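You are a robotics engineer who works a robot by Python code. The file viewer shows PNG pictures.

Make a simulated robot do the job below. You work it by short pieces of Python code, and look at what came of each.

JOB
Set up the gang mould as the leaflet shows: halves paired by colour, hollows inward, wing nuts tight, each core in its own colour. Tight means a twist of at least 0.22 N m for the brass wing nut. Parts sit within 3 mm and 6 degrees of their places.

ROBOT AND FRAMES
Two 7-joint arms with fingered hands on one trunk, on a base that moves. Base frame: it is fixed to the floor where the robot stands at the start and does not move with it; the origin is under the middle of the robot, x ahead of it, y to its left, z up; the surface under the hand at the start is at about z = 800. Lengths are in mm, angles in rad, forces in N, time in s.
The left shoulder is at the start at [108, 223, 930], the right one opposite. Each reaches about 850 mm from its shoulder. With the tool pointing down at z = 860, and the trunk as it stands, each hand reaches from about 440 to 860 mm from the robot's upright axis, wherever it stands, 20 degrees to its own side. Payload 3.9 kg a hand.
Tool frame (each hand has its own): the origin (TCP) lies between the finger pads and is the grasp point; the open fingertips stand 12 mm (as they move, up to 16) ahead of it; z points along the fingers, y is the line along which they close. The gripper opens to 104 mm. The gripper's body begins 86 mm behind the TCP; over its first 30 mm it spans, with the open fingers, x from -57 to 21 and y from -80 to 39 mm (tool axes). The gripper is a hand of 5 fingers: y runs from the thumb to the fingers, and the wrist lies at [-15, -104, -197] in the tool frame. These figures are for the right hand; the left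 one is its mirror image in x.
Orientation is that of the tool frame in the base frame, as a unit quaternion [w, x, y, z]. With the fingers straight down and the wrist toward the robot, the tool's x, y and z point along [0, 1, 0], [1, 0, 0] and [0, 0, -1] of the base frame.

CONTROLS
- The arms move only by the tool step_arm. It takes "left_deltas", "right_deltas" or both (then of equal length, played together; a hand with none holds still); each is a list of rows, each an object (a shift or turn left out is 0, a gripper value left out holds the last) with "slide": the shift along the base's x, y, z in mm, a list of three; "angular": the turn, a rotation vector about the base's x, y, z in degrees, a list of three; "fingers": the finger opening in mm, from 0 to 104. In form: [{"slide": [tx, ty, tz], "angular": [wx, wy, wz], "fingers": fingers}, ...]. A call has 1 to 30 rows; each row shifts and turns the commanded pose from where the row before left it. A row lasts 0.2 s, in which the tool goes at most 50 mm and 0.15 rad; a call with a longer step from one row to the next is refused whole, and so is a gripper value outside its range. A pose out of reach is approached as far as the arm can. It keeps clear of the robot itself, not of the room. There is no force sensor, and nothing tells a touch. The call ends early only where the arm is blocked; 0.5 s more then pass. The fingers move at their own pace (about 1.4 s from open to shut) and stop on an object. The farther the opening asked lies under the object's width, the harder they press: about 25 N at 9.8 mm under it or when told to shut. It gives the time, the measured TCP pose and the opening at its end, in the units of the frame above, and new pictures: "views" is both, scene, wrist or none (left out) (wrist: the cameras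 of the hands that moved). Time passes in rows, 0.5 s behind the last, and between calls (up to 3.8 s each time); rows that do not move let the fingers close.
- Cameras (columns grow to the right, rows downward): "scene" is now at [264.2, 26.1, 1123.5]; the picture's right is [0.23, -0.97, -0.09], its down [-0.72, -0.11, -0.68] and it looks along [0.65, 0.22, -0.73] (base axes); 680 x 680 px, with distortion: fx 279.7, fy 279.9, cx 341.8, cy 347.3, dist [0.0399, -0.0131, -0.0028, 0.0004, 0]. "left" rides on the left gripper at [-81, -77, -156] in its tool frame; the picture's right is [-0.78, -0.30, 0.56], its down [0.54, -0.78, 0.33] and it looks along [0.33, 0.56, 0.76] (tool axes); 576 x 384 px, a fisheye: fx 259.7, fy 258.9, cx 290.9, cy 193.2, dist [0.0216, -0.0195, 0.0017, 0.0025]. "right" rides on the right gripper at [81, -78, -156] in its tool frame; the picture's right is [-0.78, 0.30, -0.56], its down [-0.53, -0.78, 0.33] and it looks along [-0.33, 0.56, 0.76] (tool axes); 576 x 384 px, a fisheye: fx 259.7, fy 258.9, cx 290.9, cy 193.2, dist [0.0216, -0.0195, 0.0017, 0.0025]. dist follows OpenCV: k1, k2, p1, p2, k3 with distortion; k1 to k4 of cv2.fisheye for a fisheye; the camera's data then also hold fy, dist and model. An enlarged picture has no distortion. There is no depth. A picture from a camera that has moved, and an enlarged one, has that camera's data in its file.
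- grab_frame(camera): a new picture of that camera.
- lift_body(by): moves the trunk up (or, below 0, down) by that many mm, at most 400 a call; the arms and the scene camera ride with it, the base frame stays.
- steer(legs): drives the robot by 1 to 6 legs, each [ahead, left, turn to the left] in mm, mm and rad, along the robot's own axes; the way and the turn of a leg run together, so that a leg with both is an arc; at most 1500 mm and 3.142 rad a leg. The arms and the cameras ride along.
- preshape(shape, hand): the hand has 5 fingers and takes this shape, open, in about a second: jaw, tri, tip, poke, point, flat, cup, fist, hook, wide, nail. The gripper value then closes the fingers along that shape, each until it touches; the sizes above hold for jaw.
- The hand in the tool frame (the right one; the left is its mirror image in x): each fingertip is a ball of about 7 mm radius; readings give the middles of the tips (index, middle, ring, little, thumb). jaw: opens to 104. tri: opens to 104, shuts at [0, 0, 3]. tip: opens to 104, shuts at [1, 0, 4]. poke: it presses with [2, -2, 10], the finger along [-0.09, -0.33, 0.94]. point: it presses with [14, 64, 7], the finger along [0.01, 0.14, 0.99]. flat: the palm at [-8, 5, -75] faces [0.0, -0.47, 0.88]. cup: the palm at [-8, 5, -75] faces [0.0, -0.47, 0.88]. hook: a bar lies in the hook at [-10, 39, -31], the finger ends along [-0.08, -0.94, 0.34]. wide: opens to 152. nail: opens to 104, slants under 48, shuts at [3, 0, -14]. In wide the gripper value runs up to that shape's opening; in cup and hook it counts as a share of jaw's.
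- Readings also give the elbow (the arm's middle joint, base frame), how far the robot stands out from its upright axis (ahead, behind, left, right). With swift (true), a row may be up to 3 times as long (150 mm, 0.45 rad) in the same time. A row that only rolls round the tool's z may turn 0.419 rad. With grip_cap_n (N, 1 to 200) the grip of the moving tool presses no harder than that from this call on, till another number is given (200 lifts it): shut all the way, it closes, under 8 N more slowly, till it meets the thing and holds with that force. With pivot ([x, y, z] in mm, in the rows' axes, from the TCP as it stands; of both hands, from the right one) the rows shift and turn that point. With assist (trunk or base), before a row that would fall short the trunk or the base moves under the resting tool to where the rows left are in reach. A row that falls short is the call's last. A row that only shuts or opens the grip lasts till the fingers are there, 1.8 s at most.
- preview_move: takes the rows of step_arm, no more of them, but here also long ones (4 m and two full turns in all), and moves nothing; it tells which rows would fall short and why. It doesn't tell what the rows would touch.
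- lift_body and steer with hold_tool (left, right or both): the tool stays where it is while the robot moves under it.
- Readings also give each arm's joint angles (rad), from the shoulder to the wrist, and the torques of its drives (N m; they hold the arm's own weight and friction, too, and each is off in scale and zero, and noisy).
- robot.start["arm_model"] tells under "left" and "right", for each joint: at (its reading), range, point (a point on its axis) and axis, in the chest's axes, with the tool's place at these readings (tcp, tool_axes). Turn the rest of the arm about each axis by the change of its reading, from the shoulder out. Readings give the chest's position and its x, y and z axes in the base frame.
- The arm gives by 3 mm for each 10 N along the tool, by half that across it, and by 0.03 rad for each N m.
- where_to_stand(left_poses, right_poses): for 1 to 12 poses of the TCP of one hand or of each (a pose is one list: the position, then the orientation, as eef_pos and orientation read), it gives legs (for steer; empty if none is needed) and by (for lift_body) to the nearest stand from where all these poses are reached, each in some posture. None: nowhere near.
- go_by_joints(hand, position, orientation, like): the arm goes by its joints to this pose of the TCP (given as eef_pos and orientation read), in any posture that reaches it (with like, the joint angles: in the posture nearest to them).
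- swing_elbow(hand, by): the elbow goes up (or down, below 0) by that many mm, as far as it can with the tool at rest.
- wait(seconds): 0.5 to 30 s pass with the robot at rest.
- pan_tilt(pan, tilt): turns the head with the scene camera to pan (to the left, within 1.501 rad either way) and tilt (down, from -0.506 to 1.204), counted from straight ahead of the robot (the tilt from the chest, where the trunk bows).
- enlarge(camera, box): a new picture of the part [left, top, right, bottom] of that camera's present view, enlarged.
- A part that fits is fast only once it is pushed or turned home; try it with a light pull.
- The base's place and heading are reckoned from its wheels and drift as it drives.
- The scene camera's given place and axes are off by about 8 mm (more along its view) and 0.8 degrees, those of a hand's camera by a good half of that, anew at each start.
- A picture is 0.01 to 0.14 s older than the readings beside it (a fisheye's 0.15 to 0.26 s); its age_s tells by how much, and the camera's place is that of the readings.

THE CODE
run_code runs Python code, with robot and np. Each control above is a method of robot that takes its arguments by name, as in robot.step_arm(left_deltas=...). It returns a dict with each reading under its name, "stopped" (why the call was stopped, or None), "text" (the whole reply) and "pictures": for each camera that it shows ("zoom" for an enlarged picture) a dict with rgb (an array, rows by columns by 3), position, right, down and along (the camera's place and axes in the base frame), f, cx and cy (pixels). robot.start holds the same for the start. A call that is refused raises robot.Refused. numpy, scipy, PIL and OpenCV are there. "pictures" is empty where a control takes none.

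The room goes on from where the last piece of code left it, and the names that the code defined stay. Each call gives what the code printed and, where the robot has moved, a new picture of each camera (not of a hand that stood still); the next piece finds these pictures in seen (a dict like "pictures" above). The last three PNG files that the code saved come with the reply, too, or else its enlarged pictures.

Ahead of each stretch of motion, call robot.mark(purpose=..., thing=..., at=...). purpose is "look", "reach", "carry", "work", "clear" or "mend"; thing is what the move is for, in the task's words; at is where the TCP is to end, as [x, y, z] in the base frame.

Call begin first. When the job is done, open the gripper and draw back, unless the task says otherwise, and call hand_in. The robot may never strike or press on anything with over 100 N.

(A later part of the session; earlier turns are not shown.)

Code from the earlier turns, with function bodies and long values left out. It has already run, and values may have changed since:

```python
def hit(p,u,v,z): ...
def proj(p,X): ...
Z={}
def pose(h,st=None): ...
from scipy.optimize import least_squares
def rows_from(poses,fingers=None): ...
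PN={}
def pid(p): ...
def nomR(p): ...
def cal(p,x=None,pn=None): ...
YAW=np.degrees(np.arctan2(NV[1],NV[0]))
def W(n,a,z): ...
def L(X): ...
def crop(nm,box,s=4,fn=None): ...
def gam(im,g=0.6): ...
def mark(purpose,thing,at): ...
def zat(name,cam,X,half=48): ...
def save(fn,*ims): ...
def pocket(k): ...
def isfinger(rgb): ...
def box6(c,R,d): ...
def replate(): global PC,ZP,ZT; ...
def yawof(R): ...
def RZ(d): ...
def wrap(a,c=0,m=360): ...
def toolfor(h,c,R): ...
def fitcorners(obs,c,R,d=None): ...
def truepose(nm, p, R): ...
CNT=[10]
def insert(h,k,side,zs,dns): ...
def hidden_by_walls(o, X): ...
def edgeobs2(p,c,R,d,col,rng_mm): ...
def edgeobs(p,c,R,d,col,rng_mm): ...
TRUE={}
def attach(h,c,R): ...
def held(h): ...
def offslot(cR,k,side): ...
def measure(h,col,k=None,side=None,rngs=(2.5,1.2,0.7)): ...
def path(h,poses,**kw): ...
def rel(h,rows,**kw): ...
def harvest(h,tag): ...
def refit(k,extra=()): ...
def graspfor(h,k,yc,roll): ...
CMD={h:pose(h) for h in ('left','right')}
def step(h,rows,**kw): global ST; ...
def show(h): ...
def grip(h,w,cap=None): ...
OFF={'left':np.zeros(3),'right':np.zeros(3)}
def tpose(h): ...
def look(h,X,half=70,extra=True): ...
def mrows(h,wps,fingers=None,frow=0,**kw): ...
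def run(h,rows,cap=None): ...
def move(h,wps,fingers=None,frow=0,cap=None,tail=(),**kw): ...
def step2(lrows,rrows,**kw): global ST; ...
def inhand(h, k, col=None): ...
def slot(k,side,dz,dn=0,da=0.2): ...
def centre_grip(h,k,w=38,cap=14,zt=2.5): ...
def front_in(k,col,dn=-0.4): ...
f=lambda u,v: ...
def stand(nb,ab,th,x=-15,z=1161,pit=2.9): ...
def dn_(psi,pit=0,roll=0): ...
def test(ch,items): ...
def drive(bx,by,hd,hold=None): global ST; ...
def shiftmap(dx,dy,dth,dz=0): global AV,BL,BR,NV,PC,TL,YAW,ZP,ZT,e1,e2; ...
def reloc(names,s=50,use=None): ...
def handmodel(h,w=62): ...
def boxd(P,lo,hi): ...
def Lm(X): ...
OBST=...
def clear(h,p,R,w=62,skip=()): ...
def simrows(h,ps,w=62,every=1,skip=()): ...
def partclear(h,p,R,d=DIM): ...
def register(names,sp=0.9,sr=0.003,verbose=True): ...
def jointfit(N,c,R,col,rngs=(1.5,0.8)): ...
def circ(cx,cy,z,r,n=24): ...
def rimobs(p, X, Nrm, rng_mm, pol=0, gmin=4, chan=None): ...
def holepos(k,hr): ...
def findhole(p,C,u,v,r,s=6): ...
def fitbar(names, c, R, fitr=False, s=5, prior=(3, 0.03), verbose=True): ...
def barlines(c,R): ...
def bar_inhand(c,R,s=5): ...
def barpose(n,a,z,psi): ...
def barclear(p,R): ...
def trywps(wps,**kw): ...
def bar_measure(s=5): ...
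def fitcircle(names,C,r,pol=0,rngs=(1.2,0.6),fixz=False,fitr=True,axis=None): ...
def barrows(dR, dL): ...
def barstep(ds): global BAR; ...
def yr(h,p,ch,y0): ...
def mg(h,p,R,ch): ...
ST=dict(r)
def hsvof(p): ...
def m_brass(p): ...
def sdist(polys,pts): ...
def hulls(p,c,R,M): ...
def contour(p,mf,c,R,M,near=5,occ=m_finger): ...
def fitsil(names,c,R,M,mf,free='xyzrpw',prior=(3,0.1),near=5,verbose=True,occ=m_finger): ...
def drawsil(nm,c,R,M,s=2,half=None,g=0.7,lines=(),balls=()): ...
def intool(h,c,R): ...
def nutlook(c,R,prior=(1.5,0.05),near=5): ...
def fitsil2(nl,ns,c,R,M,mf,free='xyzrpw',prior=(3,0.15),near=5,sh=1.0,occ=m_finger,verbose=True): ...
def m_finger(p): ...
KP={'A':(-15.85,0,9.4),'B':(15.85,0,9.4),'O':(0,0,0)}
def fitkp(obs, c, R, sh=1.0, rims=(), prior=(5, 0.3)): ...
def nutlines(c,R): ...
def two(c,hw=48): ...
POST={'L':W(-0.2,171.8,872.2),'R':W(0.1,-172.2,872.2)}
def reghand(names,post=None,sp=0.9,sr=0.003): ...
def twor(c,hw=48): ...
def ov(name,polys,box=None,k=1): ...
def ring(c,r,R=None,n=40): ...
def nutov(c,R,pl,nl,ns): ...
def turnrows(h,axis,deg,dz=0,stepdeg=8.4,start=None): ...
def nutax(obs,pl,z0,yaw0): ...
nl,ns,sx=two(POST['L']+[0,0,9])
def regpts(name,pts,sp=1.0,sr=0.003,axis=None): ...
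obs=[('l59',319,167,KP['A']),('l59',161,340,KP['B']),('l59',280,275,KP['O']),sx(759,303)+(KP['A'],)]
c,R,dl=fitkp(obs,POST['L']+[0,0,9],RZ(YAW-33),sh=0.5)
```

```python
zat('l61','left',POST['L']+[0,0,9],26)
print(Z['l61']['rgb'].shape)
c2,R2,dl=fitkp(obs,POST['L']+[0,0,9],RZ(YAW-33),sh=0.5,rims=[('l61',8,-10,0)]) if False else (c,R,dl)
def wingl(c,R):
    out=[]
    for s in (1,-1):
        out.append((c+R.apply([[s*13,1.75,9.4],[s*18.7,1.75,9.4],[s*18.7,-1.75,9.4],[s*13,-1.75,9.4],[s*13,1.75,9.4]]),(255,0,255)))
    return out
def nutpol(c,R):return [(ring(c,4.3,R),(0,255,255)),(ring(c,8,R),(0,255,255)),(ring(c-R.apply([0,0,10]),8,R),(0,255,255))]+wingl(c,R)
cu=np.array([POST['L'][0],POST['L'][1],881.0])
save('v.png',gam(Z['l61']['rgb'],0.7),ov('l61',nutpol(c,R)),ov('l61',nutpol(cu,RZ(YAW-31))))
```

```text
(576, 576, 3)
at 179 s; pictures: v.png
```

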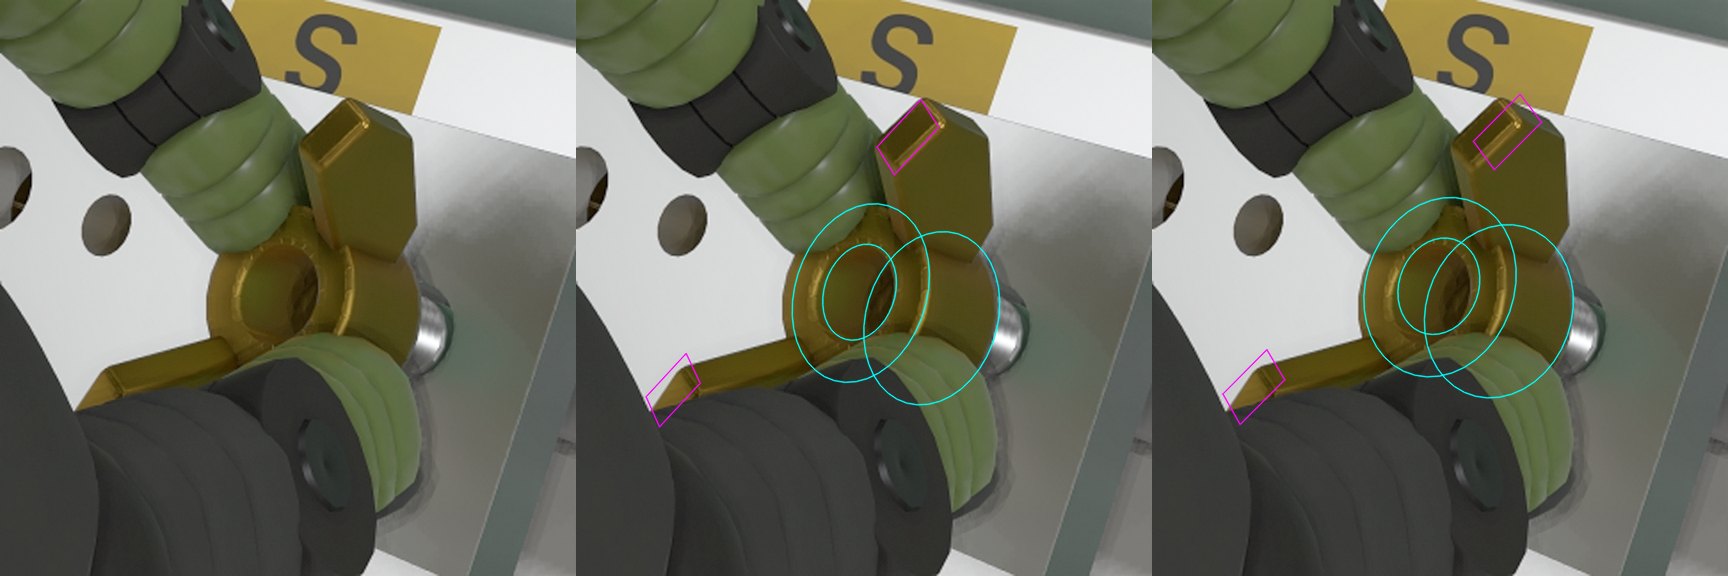

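```python
rel('left',[(-0.6,0.6,-1.0),(0,0,-1.0),(0,0,-1.0),(0,0,0)])
print(ST['left_joint torques'])
nl,ns,sx=two(POST['L']+[0,0,7])
```

```text
left t 179.5 L [  1.59 170.42 878.8 ] read-cmd [ 0.98 -0.31  0.08] [ 0.04 -0.03  0.05] w 9.8 [-2.5, 10.8, 4.3] [-2.8, -12.7, 1.6] q [ 1.22  0.89 -1.18  1.28  1.93 -1.84 -1.91] chest [-24.0, -102.1, 1160.9] 
[14.97, 5.86, 8.4, 1.42, 0.1, 0.14, -0.1]
at 180 s; pictures: scene, left, n61.png
```

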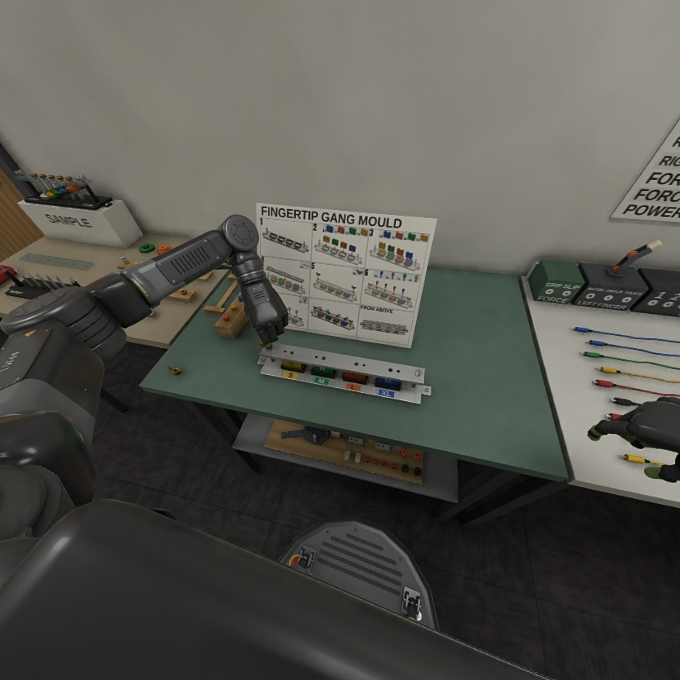

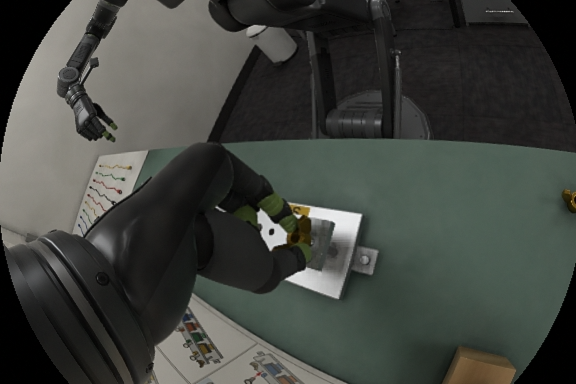

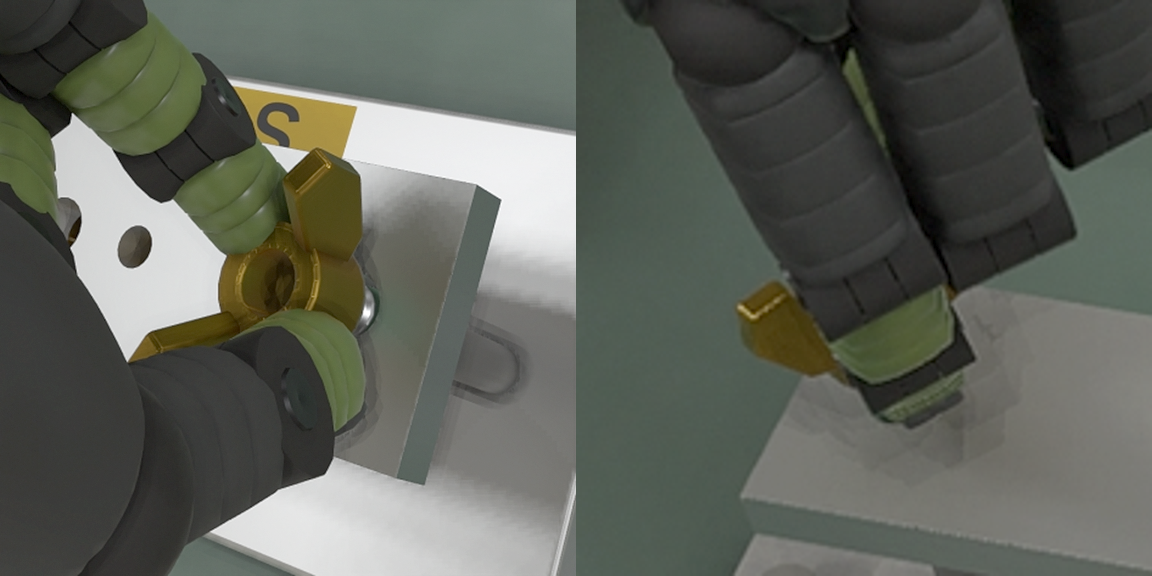

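```python
def sreg():
    t=CNT[0];zat(f's{t}_x','scene',W(100,0,860),100);zat(f's{t}_y','scene',W(0,0,830),70);register([f's{t}_x',f's{t}_y',f's{t}'])
sreg()
def wingz(o,pl,yaw):
    n,u,v,l=o
    s=least_squares(lambda x:proj(cal(n),np.array([pl[0],pl[1],x[0]])+RZ(YAW+yaw).apply(l))[0]-[u,v],[878]);print('hub top z',s.x[0].round(2),'res',s.fun.round(1));return s.x[0]
wingz(sx(762,301)+(KP['A'],),POST['L'],-32)
rel('left',[(0,0,-1.5),(0,0,-1.5),(0,0,-1.0),(0,0,0)])
print(ST['left_joint torques'])
nl,ns,sx=two(POST['L']+[0,0,7]);sreg()
```

```text
reg scene pts 44 edges 121 corr [ 0.18 -0.63  0.5  -0.13 -0.06  0.09] med 0.1
hub top z 879.57 res [-6.6  2.5]
left t 180.4 L [  1.86 169.96 875.  ] read-cmd [ 1.18 -0.81  0.28] [ 0.04 -0.03  0.05] w 9.8 [-2.5, 10.8, 4.3] [-2.8, -12.7, 1.6] q [ 1.21  0.89 -1.18  1.28  1.92 -1.83 -1.92] chest [-23.7, -102.3, 1160.5] 
[15.18, 5.23, 8.87, 1.52, 0.17, 0.23, -0.12]
  reg scene pts 44 edges 120 corr [ 0.2  -0.67  0.51 -0.14 -0.05  0.05] med 0.1
at 180 s; pictures: scene, left, n62.png
```

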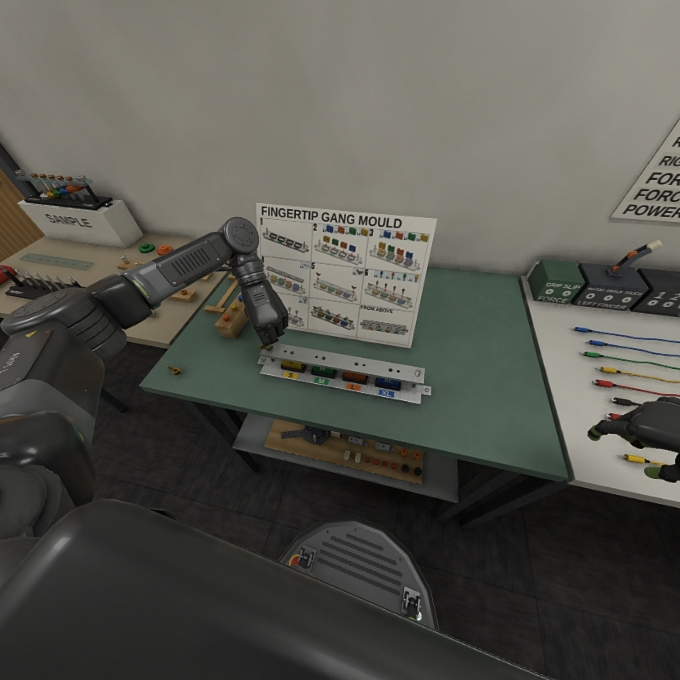

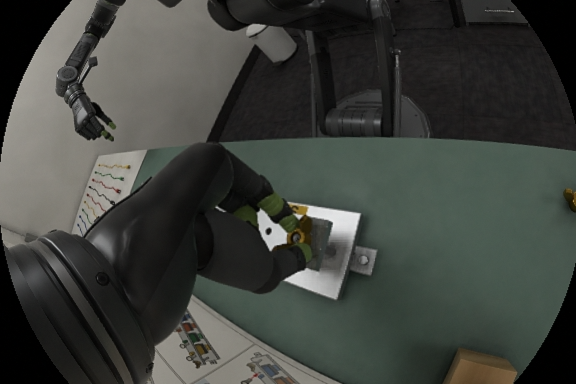

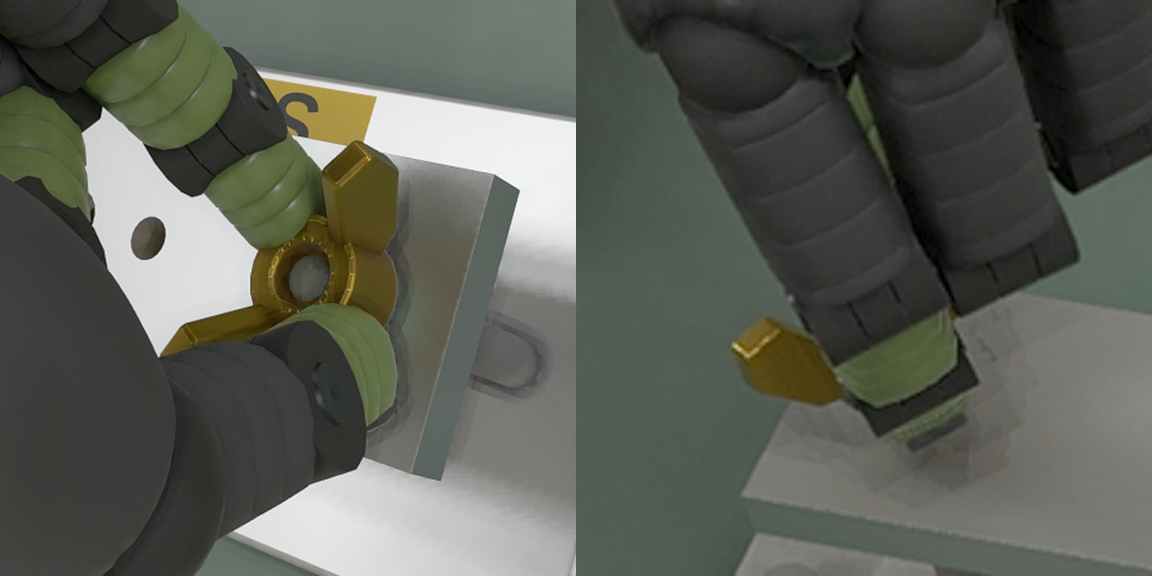

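```python
def barpts(sg,uvs):
    # uvs: top front corner, top back corner, bottom front, bottom back
    X=[W(-20.9,sg*185.6,858.6),W(19.1,sg*185.6,858.6),W(-20.9,sg*185.6,850.6),W(19.1,sg*185.6,850.6)]
    return [(u[0],u[1],x) for u,x in zip(uvs,X) if u]
regpts(nl,barpts(1,[(493,173),(412,474),(519,190),(441,480)])+[(148,238,W(-0.9,130.6,858.7))],axis=POST['L'])
obs=[(nl,346,165,KP['A']),(nl,182,340,KP['B']),(nl,301,273,KP['O']),sx(757,337)+(KP['A'],)]
c,R,dl=fitkp(obs,POST['L']+[0,0,2],RZ(YAW-33),sh=0.5);print('bottom',L(c-R.apply([0,0,10])))
wingz(sx(757,337)+(KP['A'],),POST['L'],-32)
nutax(obs,POST['L'],874,-32)
nutov(c,R,POST['L'],nl,ns)
```

```text
regpts [-1.07  0.64  0.26  0.67  0.38 -0.8 ] lag deg -0.3 res [ 0.8  0.6 -0.3 -0.8  0.6 -0.5  0.1  0.5 -1.1  0.3]
true [  2.34 171.13 874.99] [1.83 0.28 0.28]
  kp res 2.1 L [ -0.89 171.25 873.48] tilt n,a [ 0.72 -3.38] yaw -34.8 dl [-0.05 -0.06 -0.07]
bottom [ -1.02 171.84 863.5 ]
hub top z 873.75 res [-0.7  0.3]
hub top z 874.64 yaw -32.9 res [ 1.9  2.4 -6.4  8.4  0.9  3.  -1.6 -1.6]
at 180 s; pictures: v.png
```

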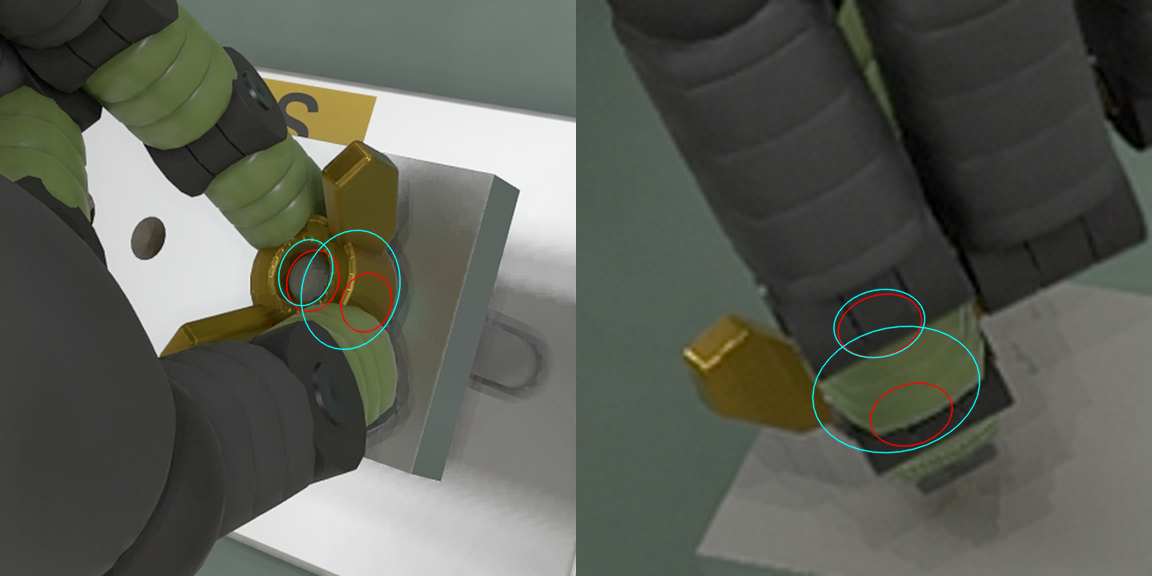

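```python
rel('left',[(0,0,-1.25),(0,0,-1.25),(0,0,0)])
print(ST['left_joint torques'])
nl,ns,sx=two(POST['L']+[0,0,7]);sreg()
```

```text
left t 181.3 L [  0.82 170.81 874.5 ] read-cmd [0.28 0.19 2.28] [ 0.14 -0.09 -0.1 ] w 10.5 [-1.4, 11.4, 3.8] [-1.9, -11.4, 1.4] q [ 1.21  0.89 -1.18  1.28  1.92 -1.83 -1.92] chest [-24.2, -102.4, 1160.5] 
[13.56, 6.14, 7.69, 1.75, -0.17, 0.46, -0.14]
  reg scene pts 44 edges 120 corr [ 0.13 -0.62  0.53 -0.12 -0.05  0.06] med 0.1
at 181 s; pictures: scene, n63.png
```

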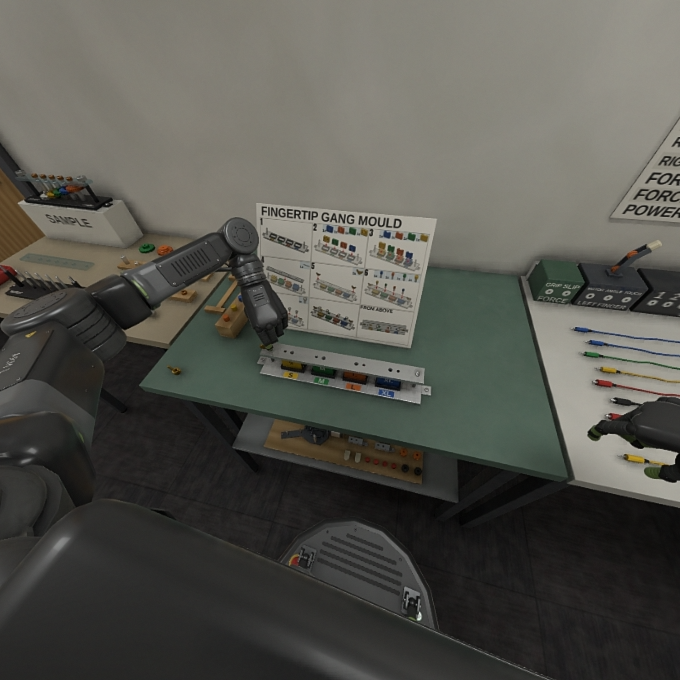

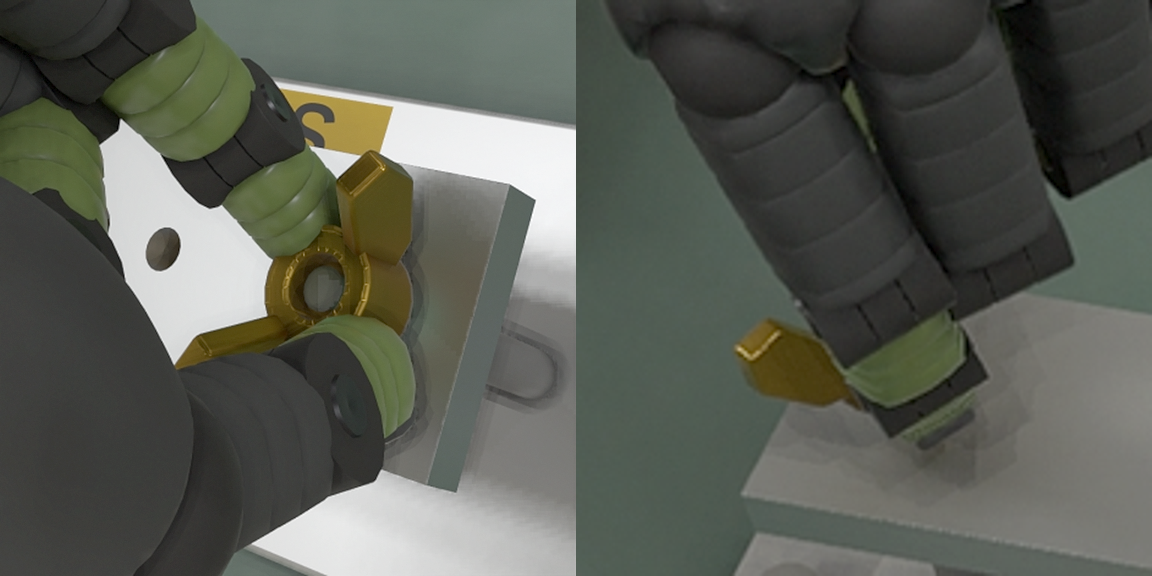

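```python
print(ST['left joints allow a turn about the tool\'s z of'] if 'left joints allow a turn about the tool\'s z of' in ST else [k for k in ST])
print([ (k,v['range']) if isinstance(v,dict) else k for k,v in enumerate(robot.start['arm_model']['left']['joints'])] if 'joints' in robot.start['arm_model']['left'] else robot.start['arm_model']['left'])
for d in (-25,-40,-55,-70,-90):
    r2,ps=turnrows('left',POST['L'],d,0)
    print(d,robot.preview_move(left_deltas=r2)['text'][:300])
```

```text
[1.222, -4.363]
{'at': [0.38258, 2.24729, 0.78243, 1.82352, 2.10103, -1.48004, 0.67614], 'range': [[-1.15192, 2.96706], [-0.40143, 2.56563], [-2.56563, 2.56563], [0.03491, 2.51327], [-2.86234, 2.86234], [-2.00713, 2.00713], [-3.00197, 3.00197]], 'point': [[38.1, 152.7, 0.3], [38.1, 222.2, 0.4], [15.0, 298.8, 57.5], [-29.9, 468.6, 206.2], [15.8, 421.2, 279.9], [117.8, 293.2, 404.4], [164.1, 293.2, 374.7]], 'axis': [[0.0003, -1.0, -0.0009], [0.927, 0.0, 0.375], [0.235, -0.7792, -0.5811], [0.8608, 0.4445, -0.2479], [-0.4959, 0.6227, -0.6052], [-0.3364, -0.7803, -0.5272], [-0.8422, -0.0012, 0.5392]], 'slides': [False, False, False, False, False, False, False], 'tcp': [284.4, 278.4, 255.8], 'tool_axes': [[-0.0012, 1.0, 0.0002], [0.9374, 0.0011, 0.3481], [0.3481, 0.0006, -0.9374]]}
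-25 every row is in reach
left fingertips at the last pose, as now bent (base frame): [[473.0, 106.0, 868.0], [489.0, 99.0, 930.0], [493.0, 82.0, 937.0], [497.0, 70.0, 942.0], [496.0, 110.0, 870.0]]
-40 every row is in reach
left fingertips at the last pose, as now bent (base frame): [[473.0, 109.0, 868.0], [486.0, 97.0, 930.0], [486.0, 80.0, 937.0], [487.0, 68.0, 942.0], [496.0, 107.0, 870.0]]
-55 every row is in reach
left fingertips at the last pose, as now bent (base frame): [[474.0, 111.0, 868.0], [483.0, 97.0, 930.0], [479.0, 80.0, 937.0], [476.0, 68.0, 942.0], [495.0, 103.0, 870.0]]
-70 every row is in reach
left fingertips at the last pose, as now bent (base frame): [[474.0, 114.0, 868.0], [480.0, 97.0, 930.0], [471.0, 82.0, 937.0], [466.0, 72.0, 942.0], [493.0, 100.0, 870.0]]
-90 left hand would fall short: row 11 (row 11: joint 6, 7 at its end (1 is at the shoulder); short by 0.0 mm and 0.122 rad; another posture of the arm reaches the last pose; with assist the robot looks for a place from which the rows are in reach)
left fingertips at the last pose, as now bent (base fra
at 181 s; pictures: scene
```

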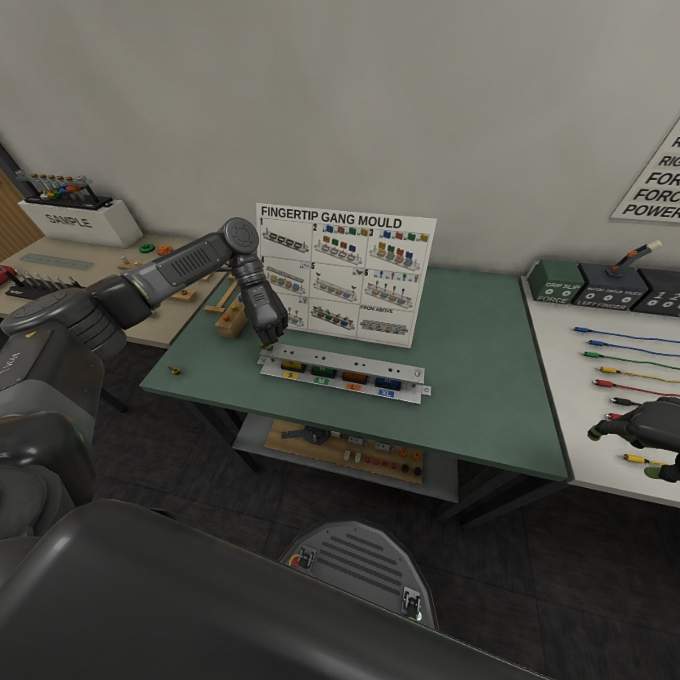

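```python
r2,ps=turnrows('left',POST['L'],-70,0)
simrows('left',ps,w=12)
print(OBST.keys())
```

```text
[  2. 171. 872.] q [ 1.21  0.88 -1.18  1.26  1.92 -1.84 -1.93] m 0.17 {'postL': -2, 'bar': 2, 'moulds': 22}
[  2. 171. 872.] q [ 1.23  0.85 -1.2   1.23  1.89 -1.9  -2.04] m 0.11 {'postL': -2, 'bar': 2, 'moulds': 23}
[  2. 170. 872.] q [ 1.24  0.82 -1.22  1.22  1.85 -1.96 -2.14] m 0.05 {'postL': -1, 'bar': 2, 'moulds': 24}
[  2. 170. 872.] q [ 1.26  0.79 -1.25  1.22  1.81 -2.01 -2.25] m 0.0 {'postL': -1, 'bar': 2, 'moulds': 25}
[  2. 170. 872.] q [ 1.32  0.77 -1.35  1.22  1.81 -2.01 -2.36] m 0.0 {'postL': -1, 'bar': 2, 'moulds': 26}
[  1. 170. 872.] q [ 1.38  0.76 -1.45  1.24  1.81 -2.01 -2.47] m 0.0 {'postL': 0, 'bar': 2, 'moulds': 28}
[  1. 169. 872.] q [ 1.43  0.75 -1.54  1.26  1.8  -2.01 -2.58] m 0.0 {'postL': 0, 'bar': 2, 'moulds': 27}
[  1. 169. 872.] q [ 1.47  0.74 -1.61  1.3   1.77 -2.01 -2.68] m 0.0 {'postL': 0, 'bar': 2, 'moulds': 25}
[  0. 169. 872.] q [ 1.5   0.73 -1.67  1.34  1.74 -2.01 -2.78] m 0.0 {'postL': 0, 'bar': 2, 'moulds': 23}
[  0. 169. 872.] q [ 1.52  0.73 -1.7   1.38  1.69 -2.01 -2.87] m 0.0 {'postL': -1, 'bar': 2, 'moulds': 22}
dict_keys(['rack', 'fun', 'cores', 'moulds', 'postL', 'postR', 'wall', 'guss', 'table', 'bar'])
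at 181 s; pictures: none, as the robot has not moved
```

```python
r2,ps=turnrows('left',POST['L'],-60,0)
run('left',r2+[{'slide':[0,0,0]}]);print(ST['left_joint torques'])
nl,ns,sx=two(POST['L']+[0,0,7]);sreg();A63=(nl,ns,sx)
rel('left',[(0,0,2.2),(0,0,2.2),(0,0,0)]);print(ST['left_joint torques'])
nl,ns,sx=two(POST['L']+[0,0,7]);sreg()
```

```text
left t 183.4 L [ -0.79 170.77 874.4 ] read-cmd [0.78 1.96 2.18] [0.08 0.11 0.12] w 11.2 [-4.5, 10.4, 4.5] [0.0, -11.4, 1.7] q [ 1.62  0.72 -1.86  1.34  1.87 -1.91 -2.77] chest [-23.6, -102.5, 1160.6] 
[15.64, -0.61, 7.53, -0.13, 0.1, 0.1, -0.11]
  reg scene pts 40 edges 118 corr [ 0.26 -0.64  0.49 -0.13 -0.06  0.08] med 0.1
left t 184.1 L [ -0.18 170.05 875.1 ] read-cmd [ 1.28  1.16 -1.52] [0.11 0.27 0.06] w 10.6 [-4.5, 10.4, 4.5] [-0.7, -11.8, 1.6] q [ 1.62  0.72 -1.86  1.34  1.87 -1.92 -2.76] chest [-23.3, -102.2, 1160.5] 
[17.28, -0.83, 9.47, -0.58, -0.14, -0.07, -0.04]
  reg scene pts 40 edges 118 corr [ 0.17 -0.7   0.49 -0.14 -0.04  0.04] med 0.1
at 184 s; pictures: scene, left, n64.png, n65.png
```

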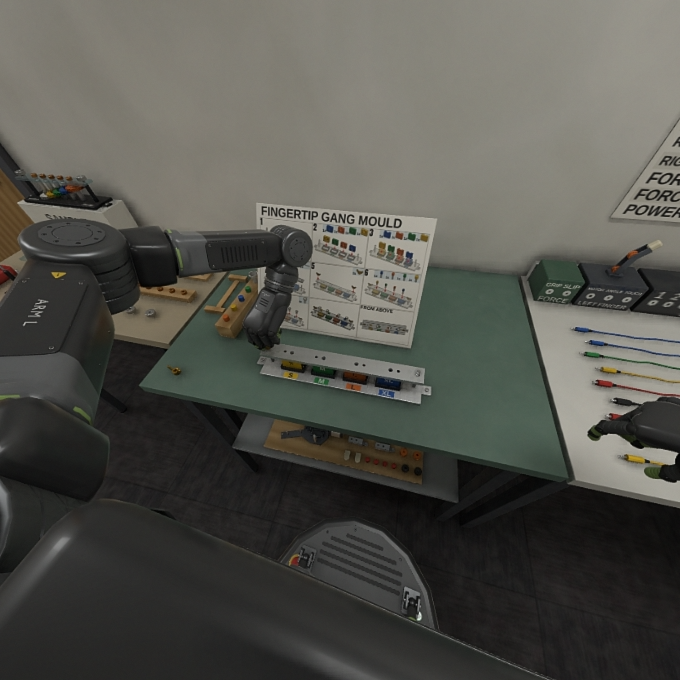

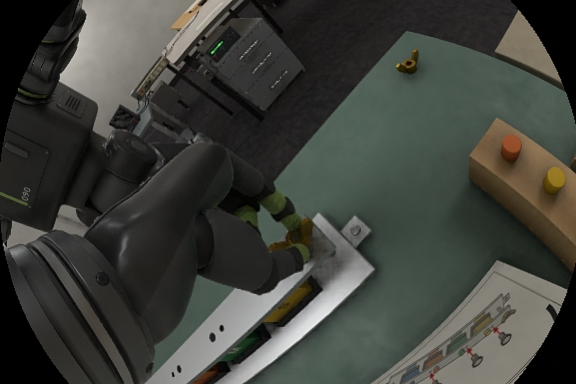

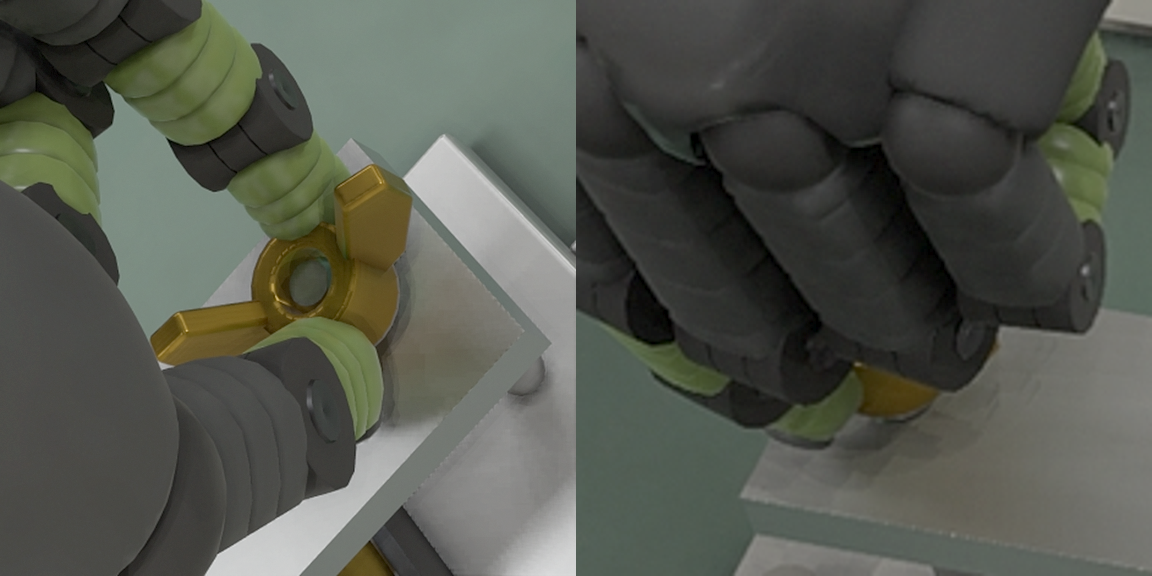

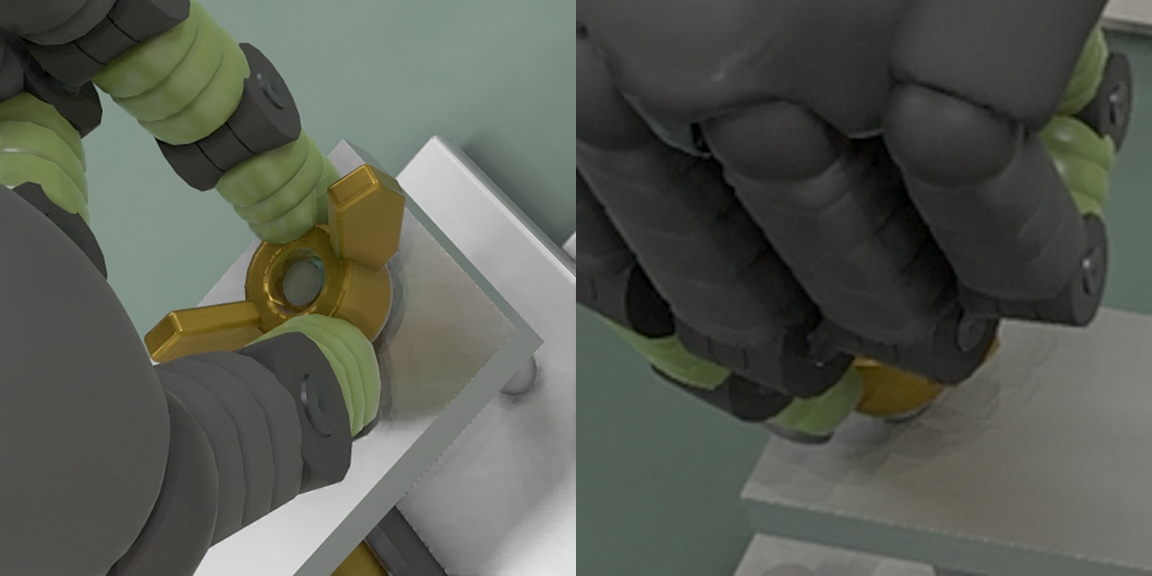

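```python
OFF['left']=np.array([0.8,0.6,0.0]);TRUE.pop('left',None)
p,Rt=tpose('left');print(L(p),wrap(yawof(Rt)-YAW))
psi0=-198.0
R1=dn_(psi0);print((R1*Rt.inv()).as_rotvec(degrees=True))
```

```text
[ -0.57 169.43 876.62] 125.82383342092908
[-1.13 -0.77  0.75]
at 184 s; pictures: none, as the robot has not moved
```

```python
def rollrows(deg,mx=23.5):
    n=int(np.ceil(abs(deg)/mx))+1;w=np.ones(n);w[0]=w[-1]=0.5;w*=deg/w.sum()
    return [{'angular':[0,0,float(x)]} for x in w]
def pol(pl,r,az,z): return np.array([pl[0]+r*np.cos(np.radians(az+YAW)),pl[1]+r*np.sin(np.radians(az+YAW)),z])
IDX=np.array([0.5,35.5,4.1])
pl=POST['L'];p,Rt=tpose('left')
p1=np.array([pl[0],pl[1],878.0])
rows=[{'fingers':58.0}]+rows_from([(p,Rt),(p1,R1)])+rollrows(178)
R2=dn_(-20)
pts=[p1+R2.apply(IDX),pol(pl,27,-24,875),pol(pl,20,-38,876.5)]+[pol(pl,18,a,876.5) for a in np.linspace(-64,-424,15)]
rows2=rows_from([(x-R2.apply(IDX),R2) for x in pts])
print(len(rows),len(rows2),robot.preview_move(left_deltas=(rows+rows2)[:30])['text'])
mark('work','wing nut',pts[-1]-R2.apply(IDX))
run('left',rows+rows2)
nl,ns,sx=twor(POST['L']+[0,0,2])
```

```text
11 17 every row is in reach
left fingertips at the last pose, as now bent (base frame): [[465.0, 99.0, 876.0], [460.0, 116.0, 938.0], [466.0, 131.0, 946.0], [470.0, 143.0, 951.0], [447.0, 113.0, 878.0]]
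left t 191.8 L [-26.32 167.04 880.7 ] read-cmd [0.28 0.42 0.1 ] [ 0.06 -0.1  -0.29] w 58.4 [-0.4, 35.9, 3.6] [-0.3, -36.7, 2.7] q [ 1.61  1.44 -1.87  2.19  0.97 -0.78  0.72] chest [-24.2, -101.4, 1162.9] 
  reghand pts 49 holes 12 [ 0.44 -0.51 -0.83 -0.02 -0.84 -1.26] med 0.09
  reg scene pts 53 edges 122 corr [ 0.19 -0.82  0.64 -0.12 -0.07  0.04] med 0.12
at 192 s; pictures: scene, left, n66.png
```

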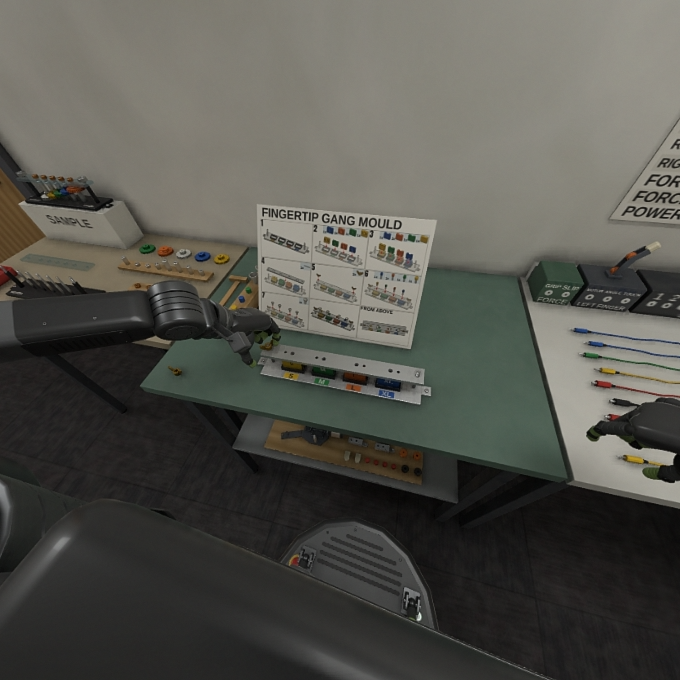

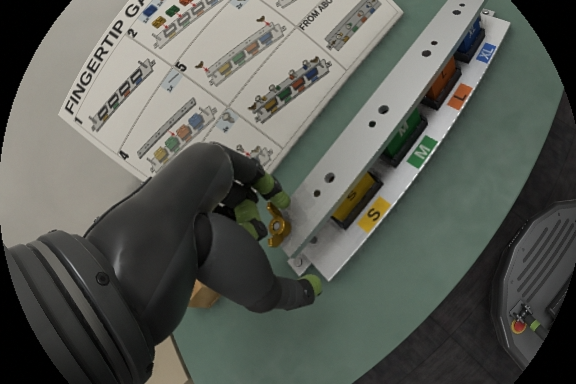

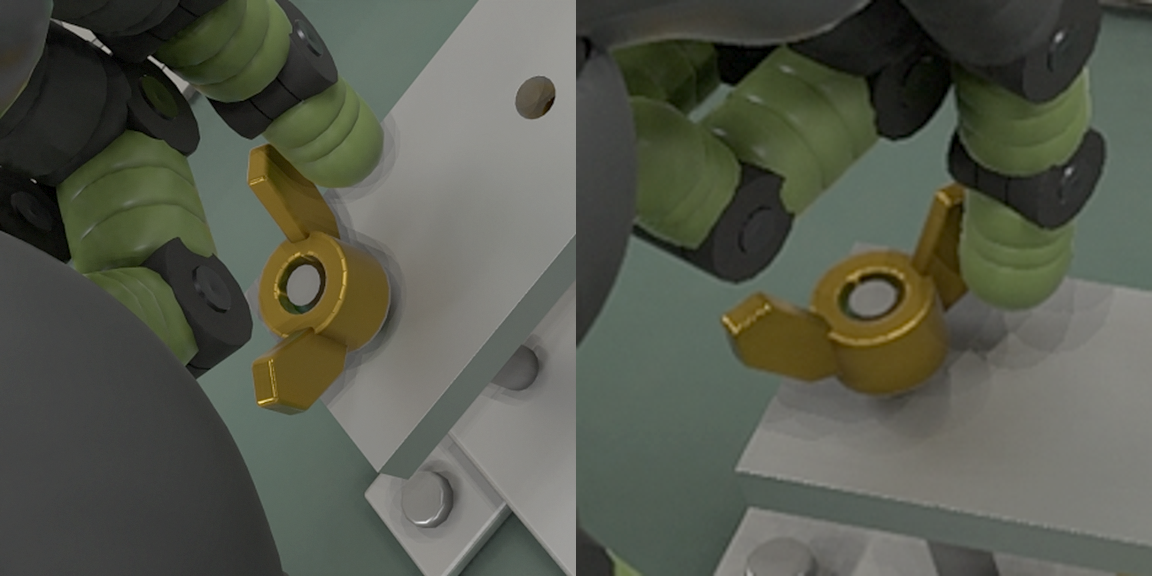

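```python
obs=[(nl,258,164,KP['B']),(nl,264,382,KP['A']),(nl,300,284,KP['O']),sx(746,313)+(KP['A'],),sx(872,295)+(KP['O'],)]
c,R,dl=fitkp(obs,POST['L']+[0,0,2],RZ(YAW-30),sh=0.5);print('bottom',L(c-R.apply([0,0,10])))
nutax(obs,POST['L'],874,-32)
p,Rt=tpose('left');ti=p+Rt.apply(ST['left_fingertips'][0]);print('tip',L(ti),L(ti)-L(pl),OFF['left'])
def ball(name,X,r):
    p=cal(name);d=X-p['position'];d/=np.linalg.norm(d);a=np.cross(d,[0.3,0.5,0.8]);a/=np.linalg.norm(a);b=np.cross(d,a)
    return np.array([X+r*(np.cos(t)*a+np.sin(t)*b) for t in np.linspace(0,6.284,30)])
u=proj(cal(ns),pl+[0,0,5])[0].astype(int)
save('v.png',ov(nl,nutpol(c,R)+[(ball(nl,ti,7),(255,0,0))]),ov(ns,nutpol(c,R)+[(ball(ns,ti,7),(255,0,0))],(u[0]-72,u[1]-72,u[0]+72,u[1]+72),4))
```

```text
kp res 0.2 L [  0.93 172.37 871.61] tilt n,a [-2.19 -0.56] yaw -38.1 dl [0.02 0.15 0.05]
bottom [  1.31 172.46 861.62]
hub top z 872.88 yaw -37.1 res [-0.  -1.7  0.2 -2.4  2.  -0.9 -0.5 -0.7 -0.5  0.4]
tip [  6.98 153.43 878.47] [  7.18 -18.37   6.27] [-0.08 -0.34  1.4 ]
at 192 s; pictures: v.png
```

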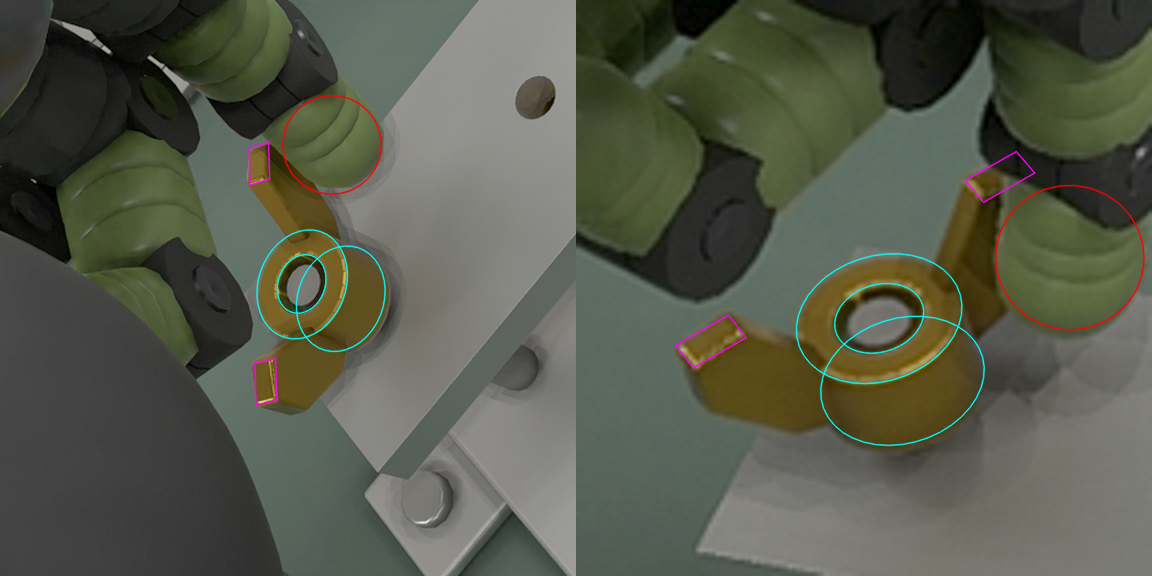

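```python
zat('l66b','left',POST['L'],20);zat('s66b','scene',POST['L'],20)
def sub(nm,X,h=48,k=6):
    u=proj(cal(nm),X)[0].astype(int);print(nm,u-h);return crop(gam(Z[nm]['rgb'],0.7),(u[0]-h,u[1]-h,u[0]+h,u[1]+h),k)
print(Z['l66b']['f'],Z['l66']['f'],Z['s66b']['f'],Z['s66']['f'])
save('v.png',sub('l66b',pl,96,3),sub('s66b',pl,48,6),crop(gam(Z['l65']['rgb'],0.7),(232,217,360,345),4))
```

```text
2148.7 1483.8 4424.2 1672.5
l66b [193 189]
s66b [286 295]
at 192 s; pictures: v.png
```

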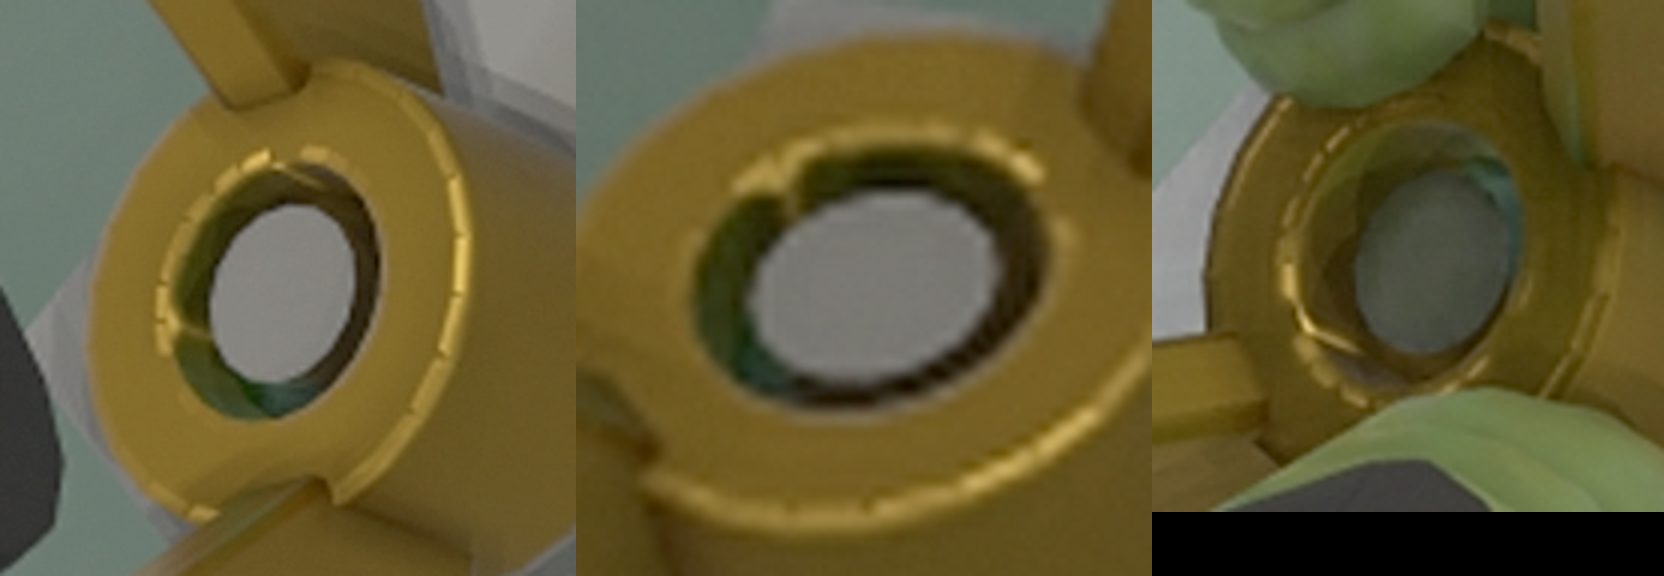

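```python
IDX=np.array([-0.2,35.9,3.6])
def spin(pl,az0,az1,r,z0,z1,first=(),stepdeg=26):
    p,Rt=tpose('left');n=int(np.ceil(abs(az1-az0)/stepdeg))
    pts=[p+Rt.apply(IDX)]+list(first)+[pol(pl,r,a,z) for a,z in zip(np.linspace(az0,az1,n+1)[1:],np.linspace(z0,z1,n+1)[1:])]
    return rows_from([(x-Rt.apply(IDX),Rt) for x in pts]),pts[-1]-Rt.apply(IDX)
rows,e=spin(pl,-95,-425,16.5,876,875.3,first=[pol(pl,17.5,-95,877)])
mark('work','wing nut',e);run('left',rows)
print(ST['left_joint torques'])
nl,ns,sx=twor(POST['L']+[0,0,2])
def tipinfo(pl):
    p,Rt=tpose('left');d=L(p+Rt.apply(ST['left_fingertips'][0]))-L(pl);print('tip r',np.hypot(d[0],d[1]).round(1),'az',np.degrees(np.arctan2(d[1],d[0])).round(1),'z',(d[2]+pl[2]).round(1),'OFF',OFF['left'])
tipinfo(pl)
```

```text
left t 195.0 L [-25.68 172.19 877.1 ] read-cmd [ 1.48  2.19 -0.33] [ 0.06 -0.1  -0.13] w 62.0 [-1.0, 39.3, 4.2] [-0.3, -36.7, 2.7] q [ 1.57  1.45 -1.83  2.18  0.96 -0.78  0.71] chest [-23.8, -101.3, 1162.9] 
[7.39, 1.35, 7.6, 3.02, -0.05, 0.54, -0.02]
  reghand pts 47 holes 12 [-0.46 -1.6   0.83 -0.04 -0.38 -0.03] med 0.08
  reg scene pts 53 edges 123 corr [ 0.18 -0.83  0.58 -0.12 -0.06  0.06] med 0.12
tip r 18.1 az -50.9 z 873.3 OFF [1.81 2.14 0.  ]
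at 195 s; pictures: scene, left, n67.png
```

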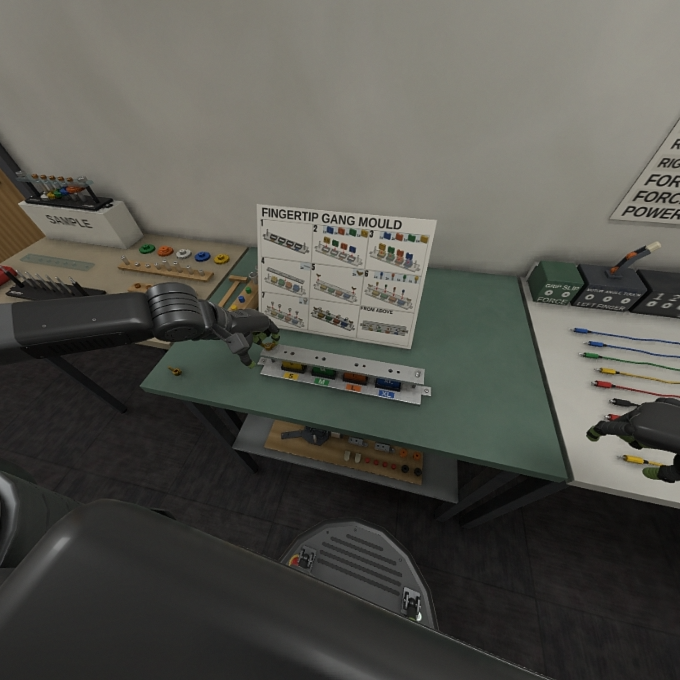

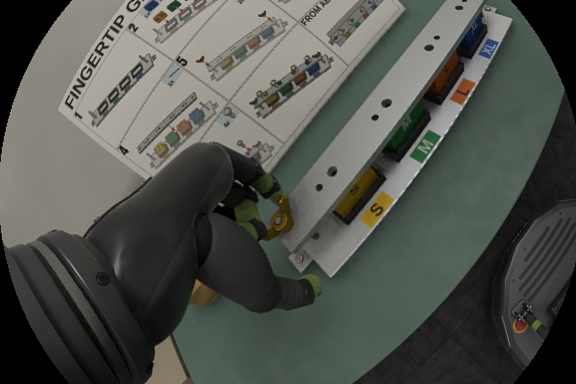

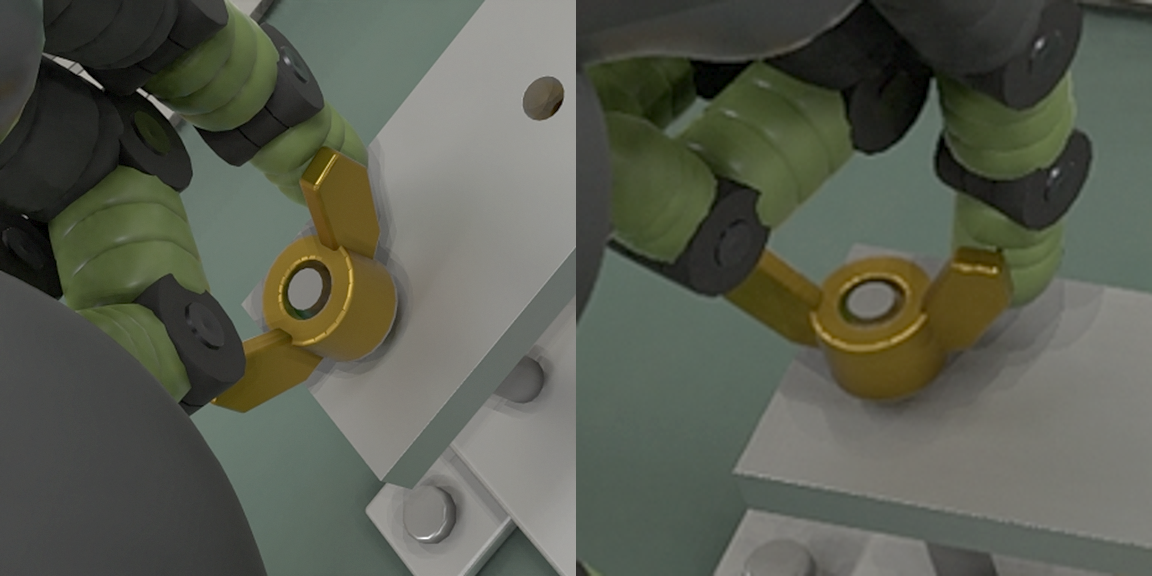

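```python
obs=[(nl,319,169,KP['B']),(nl,303,289,KP['O']),sx(977,260)+(KP['B'],),sx(871,297)+(KP['O'],)]
nutax(obs,POST['L'],872,-80)
zat('l67b','left',POST['L'],20);zat('s67b','scene',POST['L'],20)
save('v.png',sub('l67b',pl,96,3),sub('s67b',pl,48,6),gam(Z['s67b']['rgb'],0.7))
```

```text
hub top z 872.86 yaw -78.4 res [ 1.9 -1.3  0.8 -2.2 -0.6 -2.7 -0.7  0.3]
l67b [196 193]
s67b [285 296]
at 195 s; pictures: v.png
```

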